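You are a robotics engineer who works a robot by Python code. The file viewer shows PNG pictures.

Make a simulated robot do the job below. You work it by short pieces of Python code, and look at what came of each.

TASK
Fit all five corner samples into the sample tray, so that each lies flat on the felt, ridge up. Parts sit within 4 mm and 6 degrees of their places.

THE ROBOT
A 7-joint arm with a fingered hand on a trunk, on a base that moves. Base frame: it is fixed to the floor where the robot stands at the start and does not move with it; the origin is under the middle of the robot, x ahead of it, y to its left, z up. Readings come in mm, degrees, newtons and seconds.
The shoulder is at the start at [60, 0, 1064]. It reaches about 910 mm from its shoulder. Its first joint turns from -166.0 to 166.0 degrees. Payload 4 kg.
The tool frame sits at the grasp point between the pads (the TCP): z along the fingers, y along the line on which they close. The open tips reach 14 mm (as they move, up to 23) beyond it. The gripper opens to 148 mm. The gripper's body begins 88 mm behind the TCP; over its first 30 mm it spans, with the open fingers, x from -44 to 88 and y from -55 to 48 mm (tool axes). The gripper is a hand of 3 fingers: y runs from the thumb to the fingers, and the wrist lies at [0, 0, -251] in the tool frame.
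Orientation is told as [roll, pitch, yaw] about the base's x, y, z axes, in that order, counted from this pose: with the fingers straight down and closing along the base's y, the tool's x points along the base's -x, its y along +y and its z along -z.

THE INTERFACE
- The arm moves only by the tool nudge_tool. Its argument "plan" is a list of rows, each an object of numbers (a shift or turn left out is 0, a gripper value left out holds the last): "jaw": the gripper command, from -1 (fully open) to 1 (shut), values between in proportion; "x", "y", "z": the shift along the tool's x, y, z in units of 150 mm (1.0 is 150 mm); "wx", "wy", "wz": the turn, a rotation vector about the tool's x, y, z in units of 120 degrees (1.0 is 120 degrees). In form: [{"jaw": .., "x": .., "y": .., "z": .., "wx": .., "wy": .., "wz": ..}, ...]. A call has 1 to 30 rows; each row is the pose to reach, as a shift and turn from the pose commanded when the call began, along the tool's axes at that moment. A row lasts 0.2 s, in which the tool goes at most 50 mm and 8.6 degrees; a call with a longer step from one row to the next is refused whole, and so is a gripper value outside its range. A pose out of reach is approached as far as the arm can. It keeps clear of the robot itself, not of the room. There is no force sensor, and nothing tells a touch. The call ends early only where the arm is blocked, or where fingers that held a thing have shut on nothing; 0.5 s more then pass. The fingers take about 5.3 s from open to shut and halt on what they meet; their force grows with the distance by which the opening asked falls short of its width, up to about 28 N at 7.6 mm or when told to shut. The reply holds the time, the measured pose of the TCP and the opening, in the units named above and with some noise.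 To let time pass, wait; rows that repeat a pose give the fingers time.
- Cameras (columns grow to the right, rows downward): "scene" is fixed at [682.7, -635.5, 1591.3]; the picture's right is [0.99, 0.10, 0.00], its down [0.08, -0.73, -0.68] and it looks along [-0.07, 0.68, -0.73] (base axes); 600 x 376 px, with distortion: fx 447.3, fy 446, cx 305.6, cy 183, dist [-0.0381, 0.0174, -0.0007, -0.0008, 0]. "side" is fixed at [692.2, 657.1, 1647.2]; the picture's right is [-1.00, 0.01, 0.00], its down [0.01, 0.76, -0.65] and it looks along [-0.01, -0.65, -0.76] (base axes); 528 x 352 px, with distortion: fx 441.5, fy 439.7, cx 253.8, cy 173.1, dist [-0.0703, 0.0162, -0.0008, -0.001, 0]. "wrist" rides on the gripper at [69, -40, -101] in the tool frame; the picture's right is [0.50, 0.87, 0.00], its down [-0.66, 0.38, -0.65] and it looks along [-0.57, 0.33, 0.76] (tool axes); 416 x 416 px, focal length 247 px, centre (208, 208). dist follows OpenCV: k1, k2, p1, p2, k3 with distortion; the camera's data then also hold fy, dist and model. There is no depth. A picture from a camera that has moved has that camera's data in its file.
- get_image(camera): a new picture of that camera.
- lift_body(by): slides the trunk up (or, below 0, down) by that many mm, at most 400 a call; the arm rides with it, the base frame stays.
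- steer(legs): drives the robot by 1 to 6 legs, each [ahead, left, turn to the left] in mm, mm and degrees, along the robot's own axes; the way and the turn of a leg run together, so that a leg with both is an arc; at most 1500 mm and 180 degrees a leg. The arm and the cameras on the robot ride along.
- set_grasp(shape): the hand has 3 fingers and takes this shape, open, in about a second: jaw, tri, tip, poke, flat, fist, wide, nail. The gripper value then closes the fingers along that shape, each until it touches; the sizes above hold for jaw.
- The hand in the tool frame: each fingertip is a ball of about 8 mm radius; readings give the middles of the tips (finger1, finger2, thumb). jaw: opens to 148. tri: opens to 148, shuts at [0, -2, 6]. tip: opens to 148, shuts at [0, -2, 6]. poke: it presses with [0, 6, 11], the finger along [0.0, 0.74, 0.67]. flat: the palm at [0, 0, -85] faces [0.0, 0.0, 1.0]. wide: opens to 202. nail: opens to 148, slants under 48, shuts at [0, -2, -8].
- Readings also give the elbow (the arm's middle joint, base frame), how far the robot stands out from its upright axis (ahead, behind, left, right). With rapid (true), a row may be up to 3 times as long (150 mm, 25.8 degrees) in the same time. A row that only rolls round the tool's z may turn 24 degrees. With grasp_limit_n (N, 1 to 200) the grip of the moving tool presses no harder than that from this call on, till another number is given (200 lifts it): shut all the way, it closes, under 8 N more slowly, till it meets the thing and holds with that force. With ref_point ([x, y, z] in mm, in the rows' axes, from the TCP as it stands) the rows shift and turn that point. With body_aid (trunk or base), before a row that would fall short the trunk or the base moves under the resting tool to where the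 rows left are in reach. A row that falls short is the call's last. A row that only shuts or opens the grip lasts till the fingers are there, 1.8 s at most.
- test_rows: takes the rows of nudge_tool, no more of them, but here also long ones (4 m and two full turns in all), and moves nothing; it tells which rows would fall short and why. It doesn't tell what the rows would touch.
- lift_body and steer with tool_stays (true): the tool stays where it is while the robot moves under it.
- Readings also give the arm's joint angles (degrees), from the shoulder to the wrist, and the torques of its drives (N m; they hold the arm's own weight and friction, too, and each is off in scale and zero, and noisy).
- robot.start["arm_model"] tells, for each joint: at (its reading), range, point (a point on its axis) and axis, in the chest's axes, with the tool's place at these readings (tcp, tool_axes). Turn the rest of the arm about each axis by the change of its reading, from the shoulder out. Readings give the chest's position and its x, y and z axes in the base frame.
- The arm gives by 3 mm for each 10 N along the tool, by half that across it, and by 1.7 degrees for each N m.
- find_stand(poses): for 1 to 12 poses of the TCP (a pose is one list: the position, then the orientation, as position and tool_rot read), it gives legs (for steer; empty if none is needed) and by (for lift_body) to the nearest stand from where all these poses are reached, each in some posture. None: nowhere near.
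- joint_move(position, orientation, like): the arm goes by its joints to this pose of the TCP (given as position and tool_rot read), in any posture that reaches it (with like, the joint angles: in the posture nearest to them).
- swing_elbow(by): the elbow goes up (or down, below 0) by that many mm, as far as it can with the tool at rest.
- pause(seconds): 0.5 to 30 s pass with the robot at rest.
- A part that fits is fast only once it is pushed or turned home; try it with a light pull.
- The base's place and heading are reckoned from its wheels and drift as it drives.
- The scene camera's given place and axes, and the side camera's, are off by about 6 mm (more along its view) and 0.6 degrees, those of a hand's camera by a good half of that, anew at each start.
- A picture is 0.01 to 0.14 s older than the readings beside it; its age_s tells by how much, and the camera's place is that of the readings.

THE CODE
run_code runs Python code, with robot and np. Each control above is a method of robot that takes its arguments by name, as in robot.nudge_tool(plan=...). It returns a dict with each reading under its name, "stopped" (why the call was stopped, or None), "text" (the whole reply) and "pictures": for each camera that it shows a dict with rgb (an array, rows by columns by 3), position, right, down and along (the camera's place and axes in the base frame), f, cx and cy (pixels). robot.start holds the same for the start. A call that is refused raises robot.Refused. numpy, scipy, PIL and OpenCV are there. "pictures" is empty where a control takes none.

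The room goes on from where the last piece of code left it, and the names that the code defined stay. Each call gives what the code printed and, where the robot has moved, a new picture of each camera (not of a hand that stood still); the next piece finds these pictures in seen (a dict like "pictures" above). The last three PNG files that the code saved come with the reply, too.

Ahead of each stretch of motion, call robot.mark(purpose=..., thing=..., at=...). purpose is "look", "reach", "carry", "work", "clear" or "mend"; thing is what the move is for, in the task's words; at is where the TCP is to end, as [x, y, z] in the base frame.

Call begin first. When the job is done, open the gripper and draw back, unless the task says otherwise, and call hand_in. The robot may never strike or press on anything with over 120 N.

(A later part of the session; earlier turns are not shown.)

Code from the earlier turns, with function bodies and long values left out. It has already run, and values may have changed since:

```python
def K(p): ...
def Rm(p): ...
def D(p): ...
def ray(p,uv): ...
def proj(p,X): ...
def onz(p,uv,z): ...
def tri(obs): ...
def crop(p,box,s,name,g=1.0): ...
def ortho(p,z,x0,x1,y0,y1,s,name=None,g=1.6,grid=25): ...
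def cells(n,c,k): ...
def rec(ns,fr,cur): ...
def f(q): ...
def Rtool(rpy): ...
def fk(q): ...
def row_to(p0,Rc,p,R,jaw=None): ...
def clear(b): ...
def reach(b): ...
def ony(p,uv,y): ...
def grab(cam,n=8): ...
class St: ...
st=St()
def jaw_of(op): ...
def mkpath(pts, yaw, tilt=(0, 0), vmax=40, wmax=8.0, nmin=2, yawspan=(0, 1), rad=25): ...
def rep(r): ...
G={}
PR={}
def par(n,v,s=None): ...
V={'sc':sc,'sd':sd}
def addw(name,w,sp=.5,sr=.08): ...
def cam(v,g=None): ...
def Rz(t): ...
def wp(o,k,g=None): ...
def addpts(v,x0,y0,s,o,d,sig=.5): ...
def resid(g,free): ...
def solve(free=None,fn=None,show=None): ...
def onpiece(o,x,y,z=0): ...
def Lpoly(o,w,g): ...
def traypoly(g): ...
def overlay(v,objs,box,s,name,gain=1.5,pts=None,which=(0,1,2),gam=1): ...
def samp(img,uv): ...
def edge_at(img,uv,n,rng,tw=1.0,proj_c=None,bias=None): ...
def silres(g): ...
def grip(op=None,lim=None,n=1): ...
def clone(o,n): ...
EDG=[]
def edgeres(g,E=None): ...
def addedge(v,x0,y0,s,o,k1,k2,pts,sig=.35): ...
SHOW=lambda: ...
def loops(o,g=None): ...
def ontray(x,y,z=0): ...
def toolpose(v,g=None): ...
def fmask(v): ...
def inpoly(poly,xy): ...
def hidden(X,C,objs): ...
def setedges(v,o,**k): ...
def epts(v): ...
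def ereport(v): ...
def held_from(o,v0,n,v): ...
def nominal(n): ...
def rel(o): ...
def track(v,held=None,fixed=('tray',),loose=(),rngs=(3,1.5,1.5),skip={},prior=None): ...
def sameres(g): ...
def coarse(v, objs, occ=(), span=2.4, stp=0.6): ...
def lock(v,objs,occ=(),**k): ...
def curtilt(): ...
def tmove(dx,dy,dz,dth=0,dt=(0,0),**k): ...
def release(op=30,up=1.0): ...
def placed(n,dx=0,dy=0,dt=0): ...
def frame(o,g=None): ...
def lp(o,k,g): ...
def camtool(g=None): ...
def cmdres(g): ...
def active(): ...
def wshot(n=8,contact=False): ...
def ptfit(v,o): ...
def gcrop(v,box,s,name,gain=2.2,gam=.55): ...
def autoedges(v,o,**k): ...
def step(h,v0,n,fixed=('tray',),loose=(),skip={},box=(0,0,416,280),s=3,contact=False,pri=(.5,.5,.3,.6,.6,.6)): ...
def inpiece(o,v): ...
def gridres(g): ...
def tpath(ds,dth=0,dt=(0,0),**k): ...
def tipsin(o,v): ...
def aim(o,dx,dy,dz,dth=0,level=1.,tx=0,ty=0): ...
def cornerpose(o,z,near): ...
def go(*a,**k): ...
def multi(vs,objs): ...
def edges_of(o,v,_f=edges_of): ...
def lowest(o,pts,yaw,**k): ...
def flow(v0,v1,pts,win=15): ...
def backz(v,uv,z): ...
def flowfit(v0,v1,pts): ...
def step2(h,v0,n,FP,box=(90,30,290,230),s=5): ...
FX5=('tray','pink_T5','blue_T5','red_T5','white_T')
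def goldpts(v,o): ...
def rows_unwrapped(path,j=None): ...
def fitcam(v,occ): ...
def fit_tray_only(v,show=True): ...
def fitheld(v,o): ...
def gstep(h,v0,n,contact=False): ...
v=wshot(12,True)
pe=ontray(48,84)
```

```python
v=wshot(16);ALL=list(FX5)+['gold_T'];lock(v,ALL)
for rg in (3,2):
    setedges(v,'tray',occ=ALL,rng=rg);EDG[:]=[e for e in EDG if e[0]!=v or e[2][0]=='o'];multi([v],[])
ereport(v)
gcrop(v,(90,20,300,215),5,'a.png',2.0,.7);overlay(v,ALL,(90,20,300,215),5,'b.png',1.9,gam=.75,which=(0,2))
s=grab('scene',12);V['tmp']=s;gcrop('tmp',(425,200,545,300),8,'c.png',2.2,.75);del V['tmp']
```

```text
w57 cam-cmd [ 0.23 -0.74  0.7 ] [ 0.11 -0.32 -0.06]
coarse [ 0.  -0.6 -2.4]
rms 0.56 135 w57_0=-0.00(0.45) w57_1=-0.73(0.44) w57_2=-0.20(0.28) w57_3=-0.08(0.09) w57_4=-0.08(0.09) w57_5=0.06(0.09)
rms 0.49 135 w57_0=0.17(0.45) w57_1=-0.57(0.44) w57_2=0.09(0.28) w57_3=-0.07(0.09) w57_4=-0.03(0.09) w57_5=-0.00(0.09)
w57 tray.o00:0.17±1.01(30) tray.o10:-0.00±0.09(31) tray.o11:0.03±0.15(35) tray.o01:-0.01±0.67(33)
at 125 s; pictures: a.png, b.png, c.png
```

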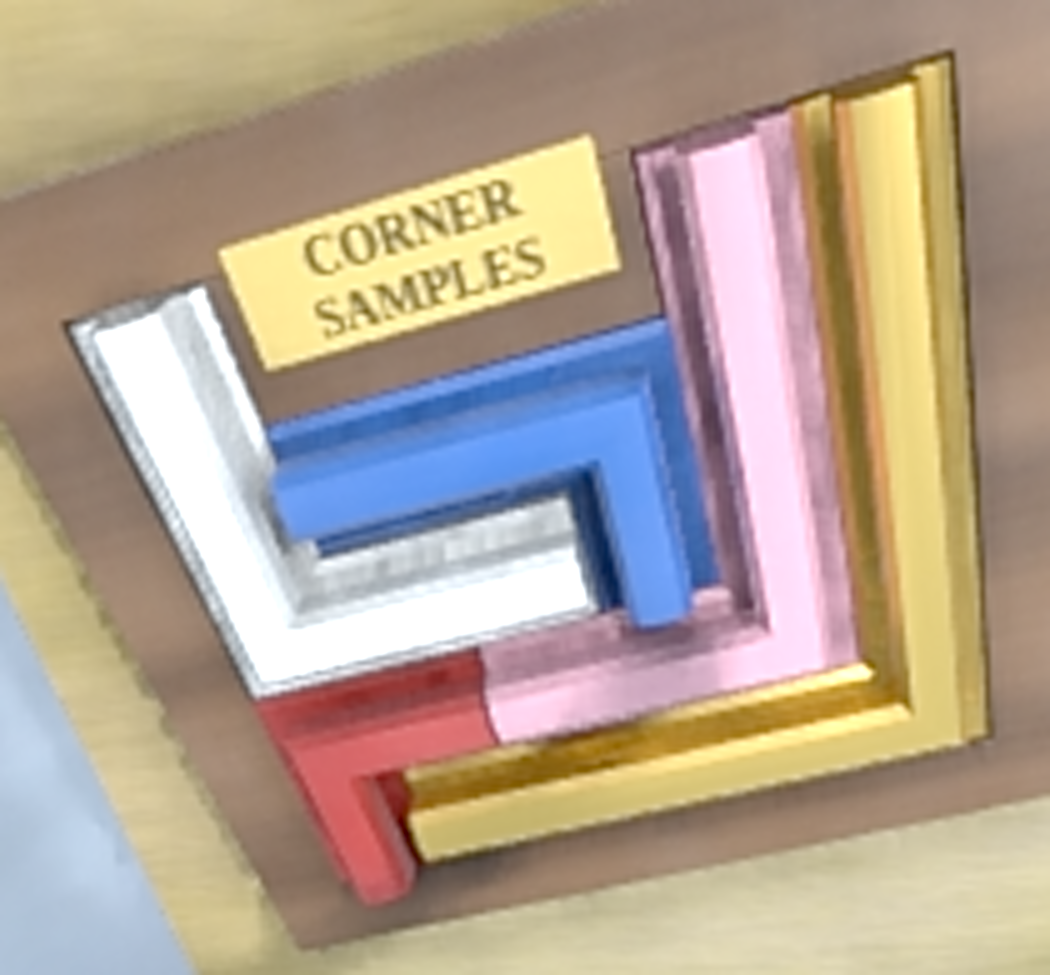

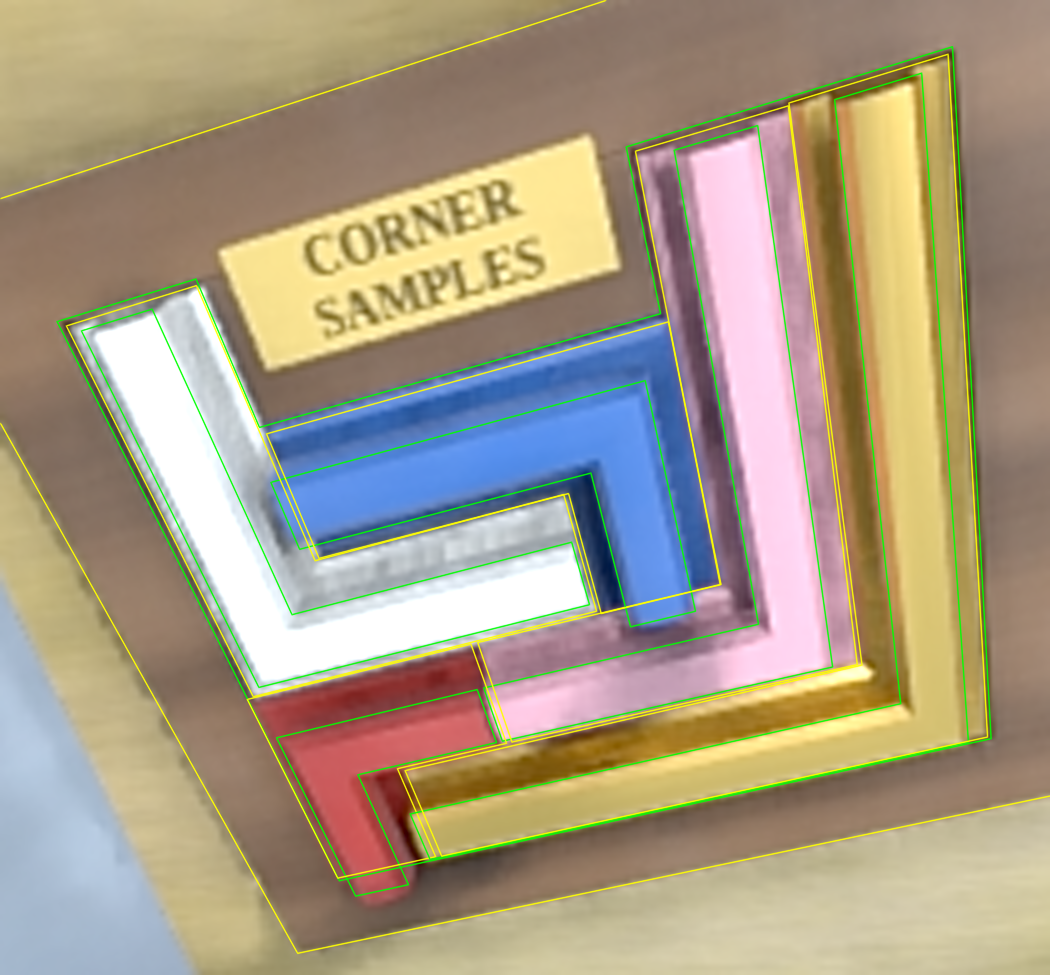

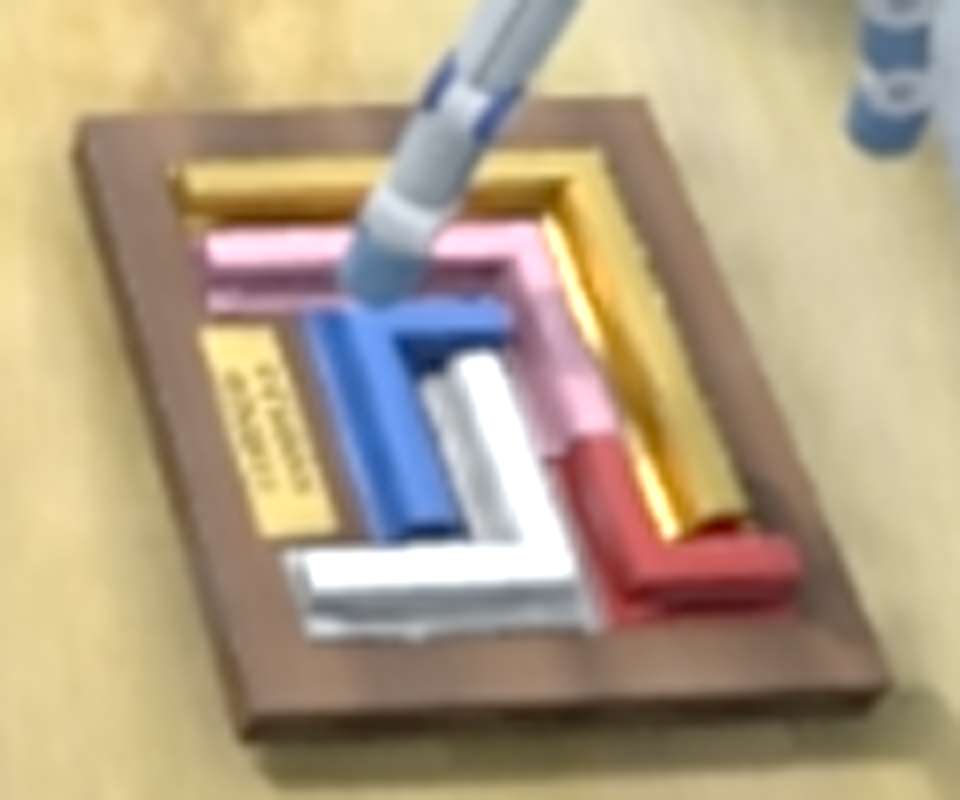

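Request:
hand_in()

```text
Handed in.
```

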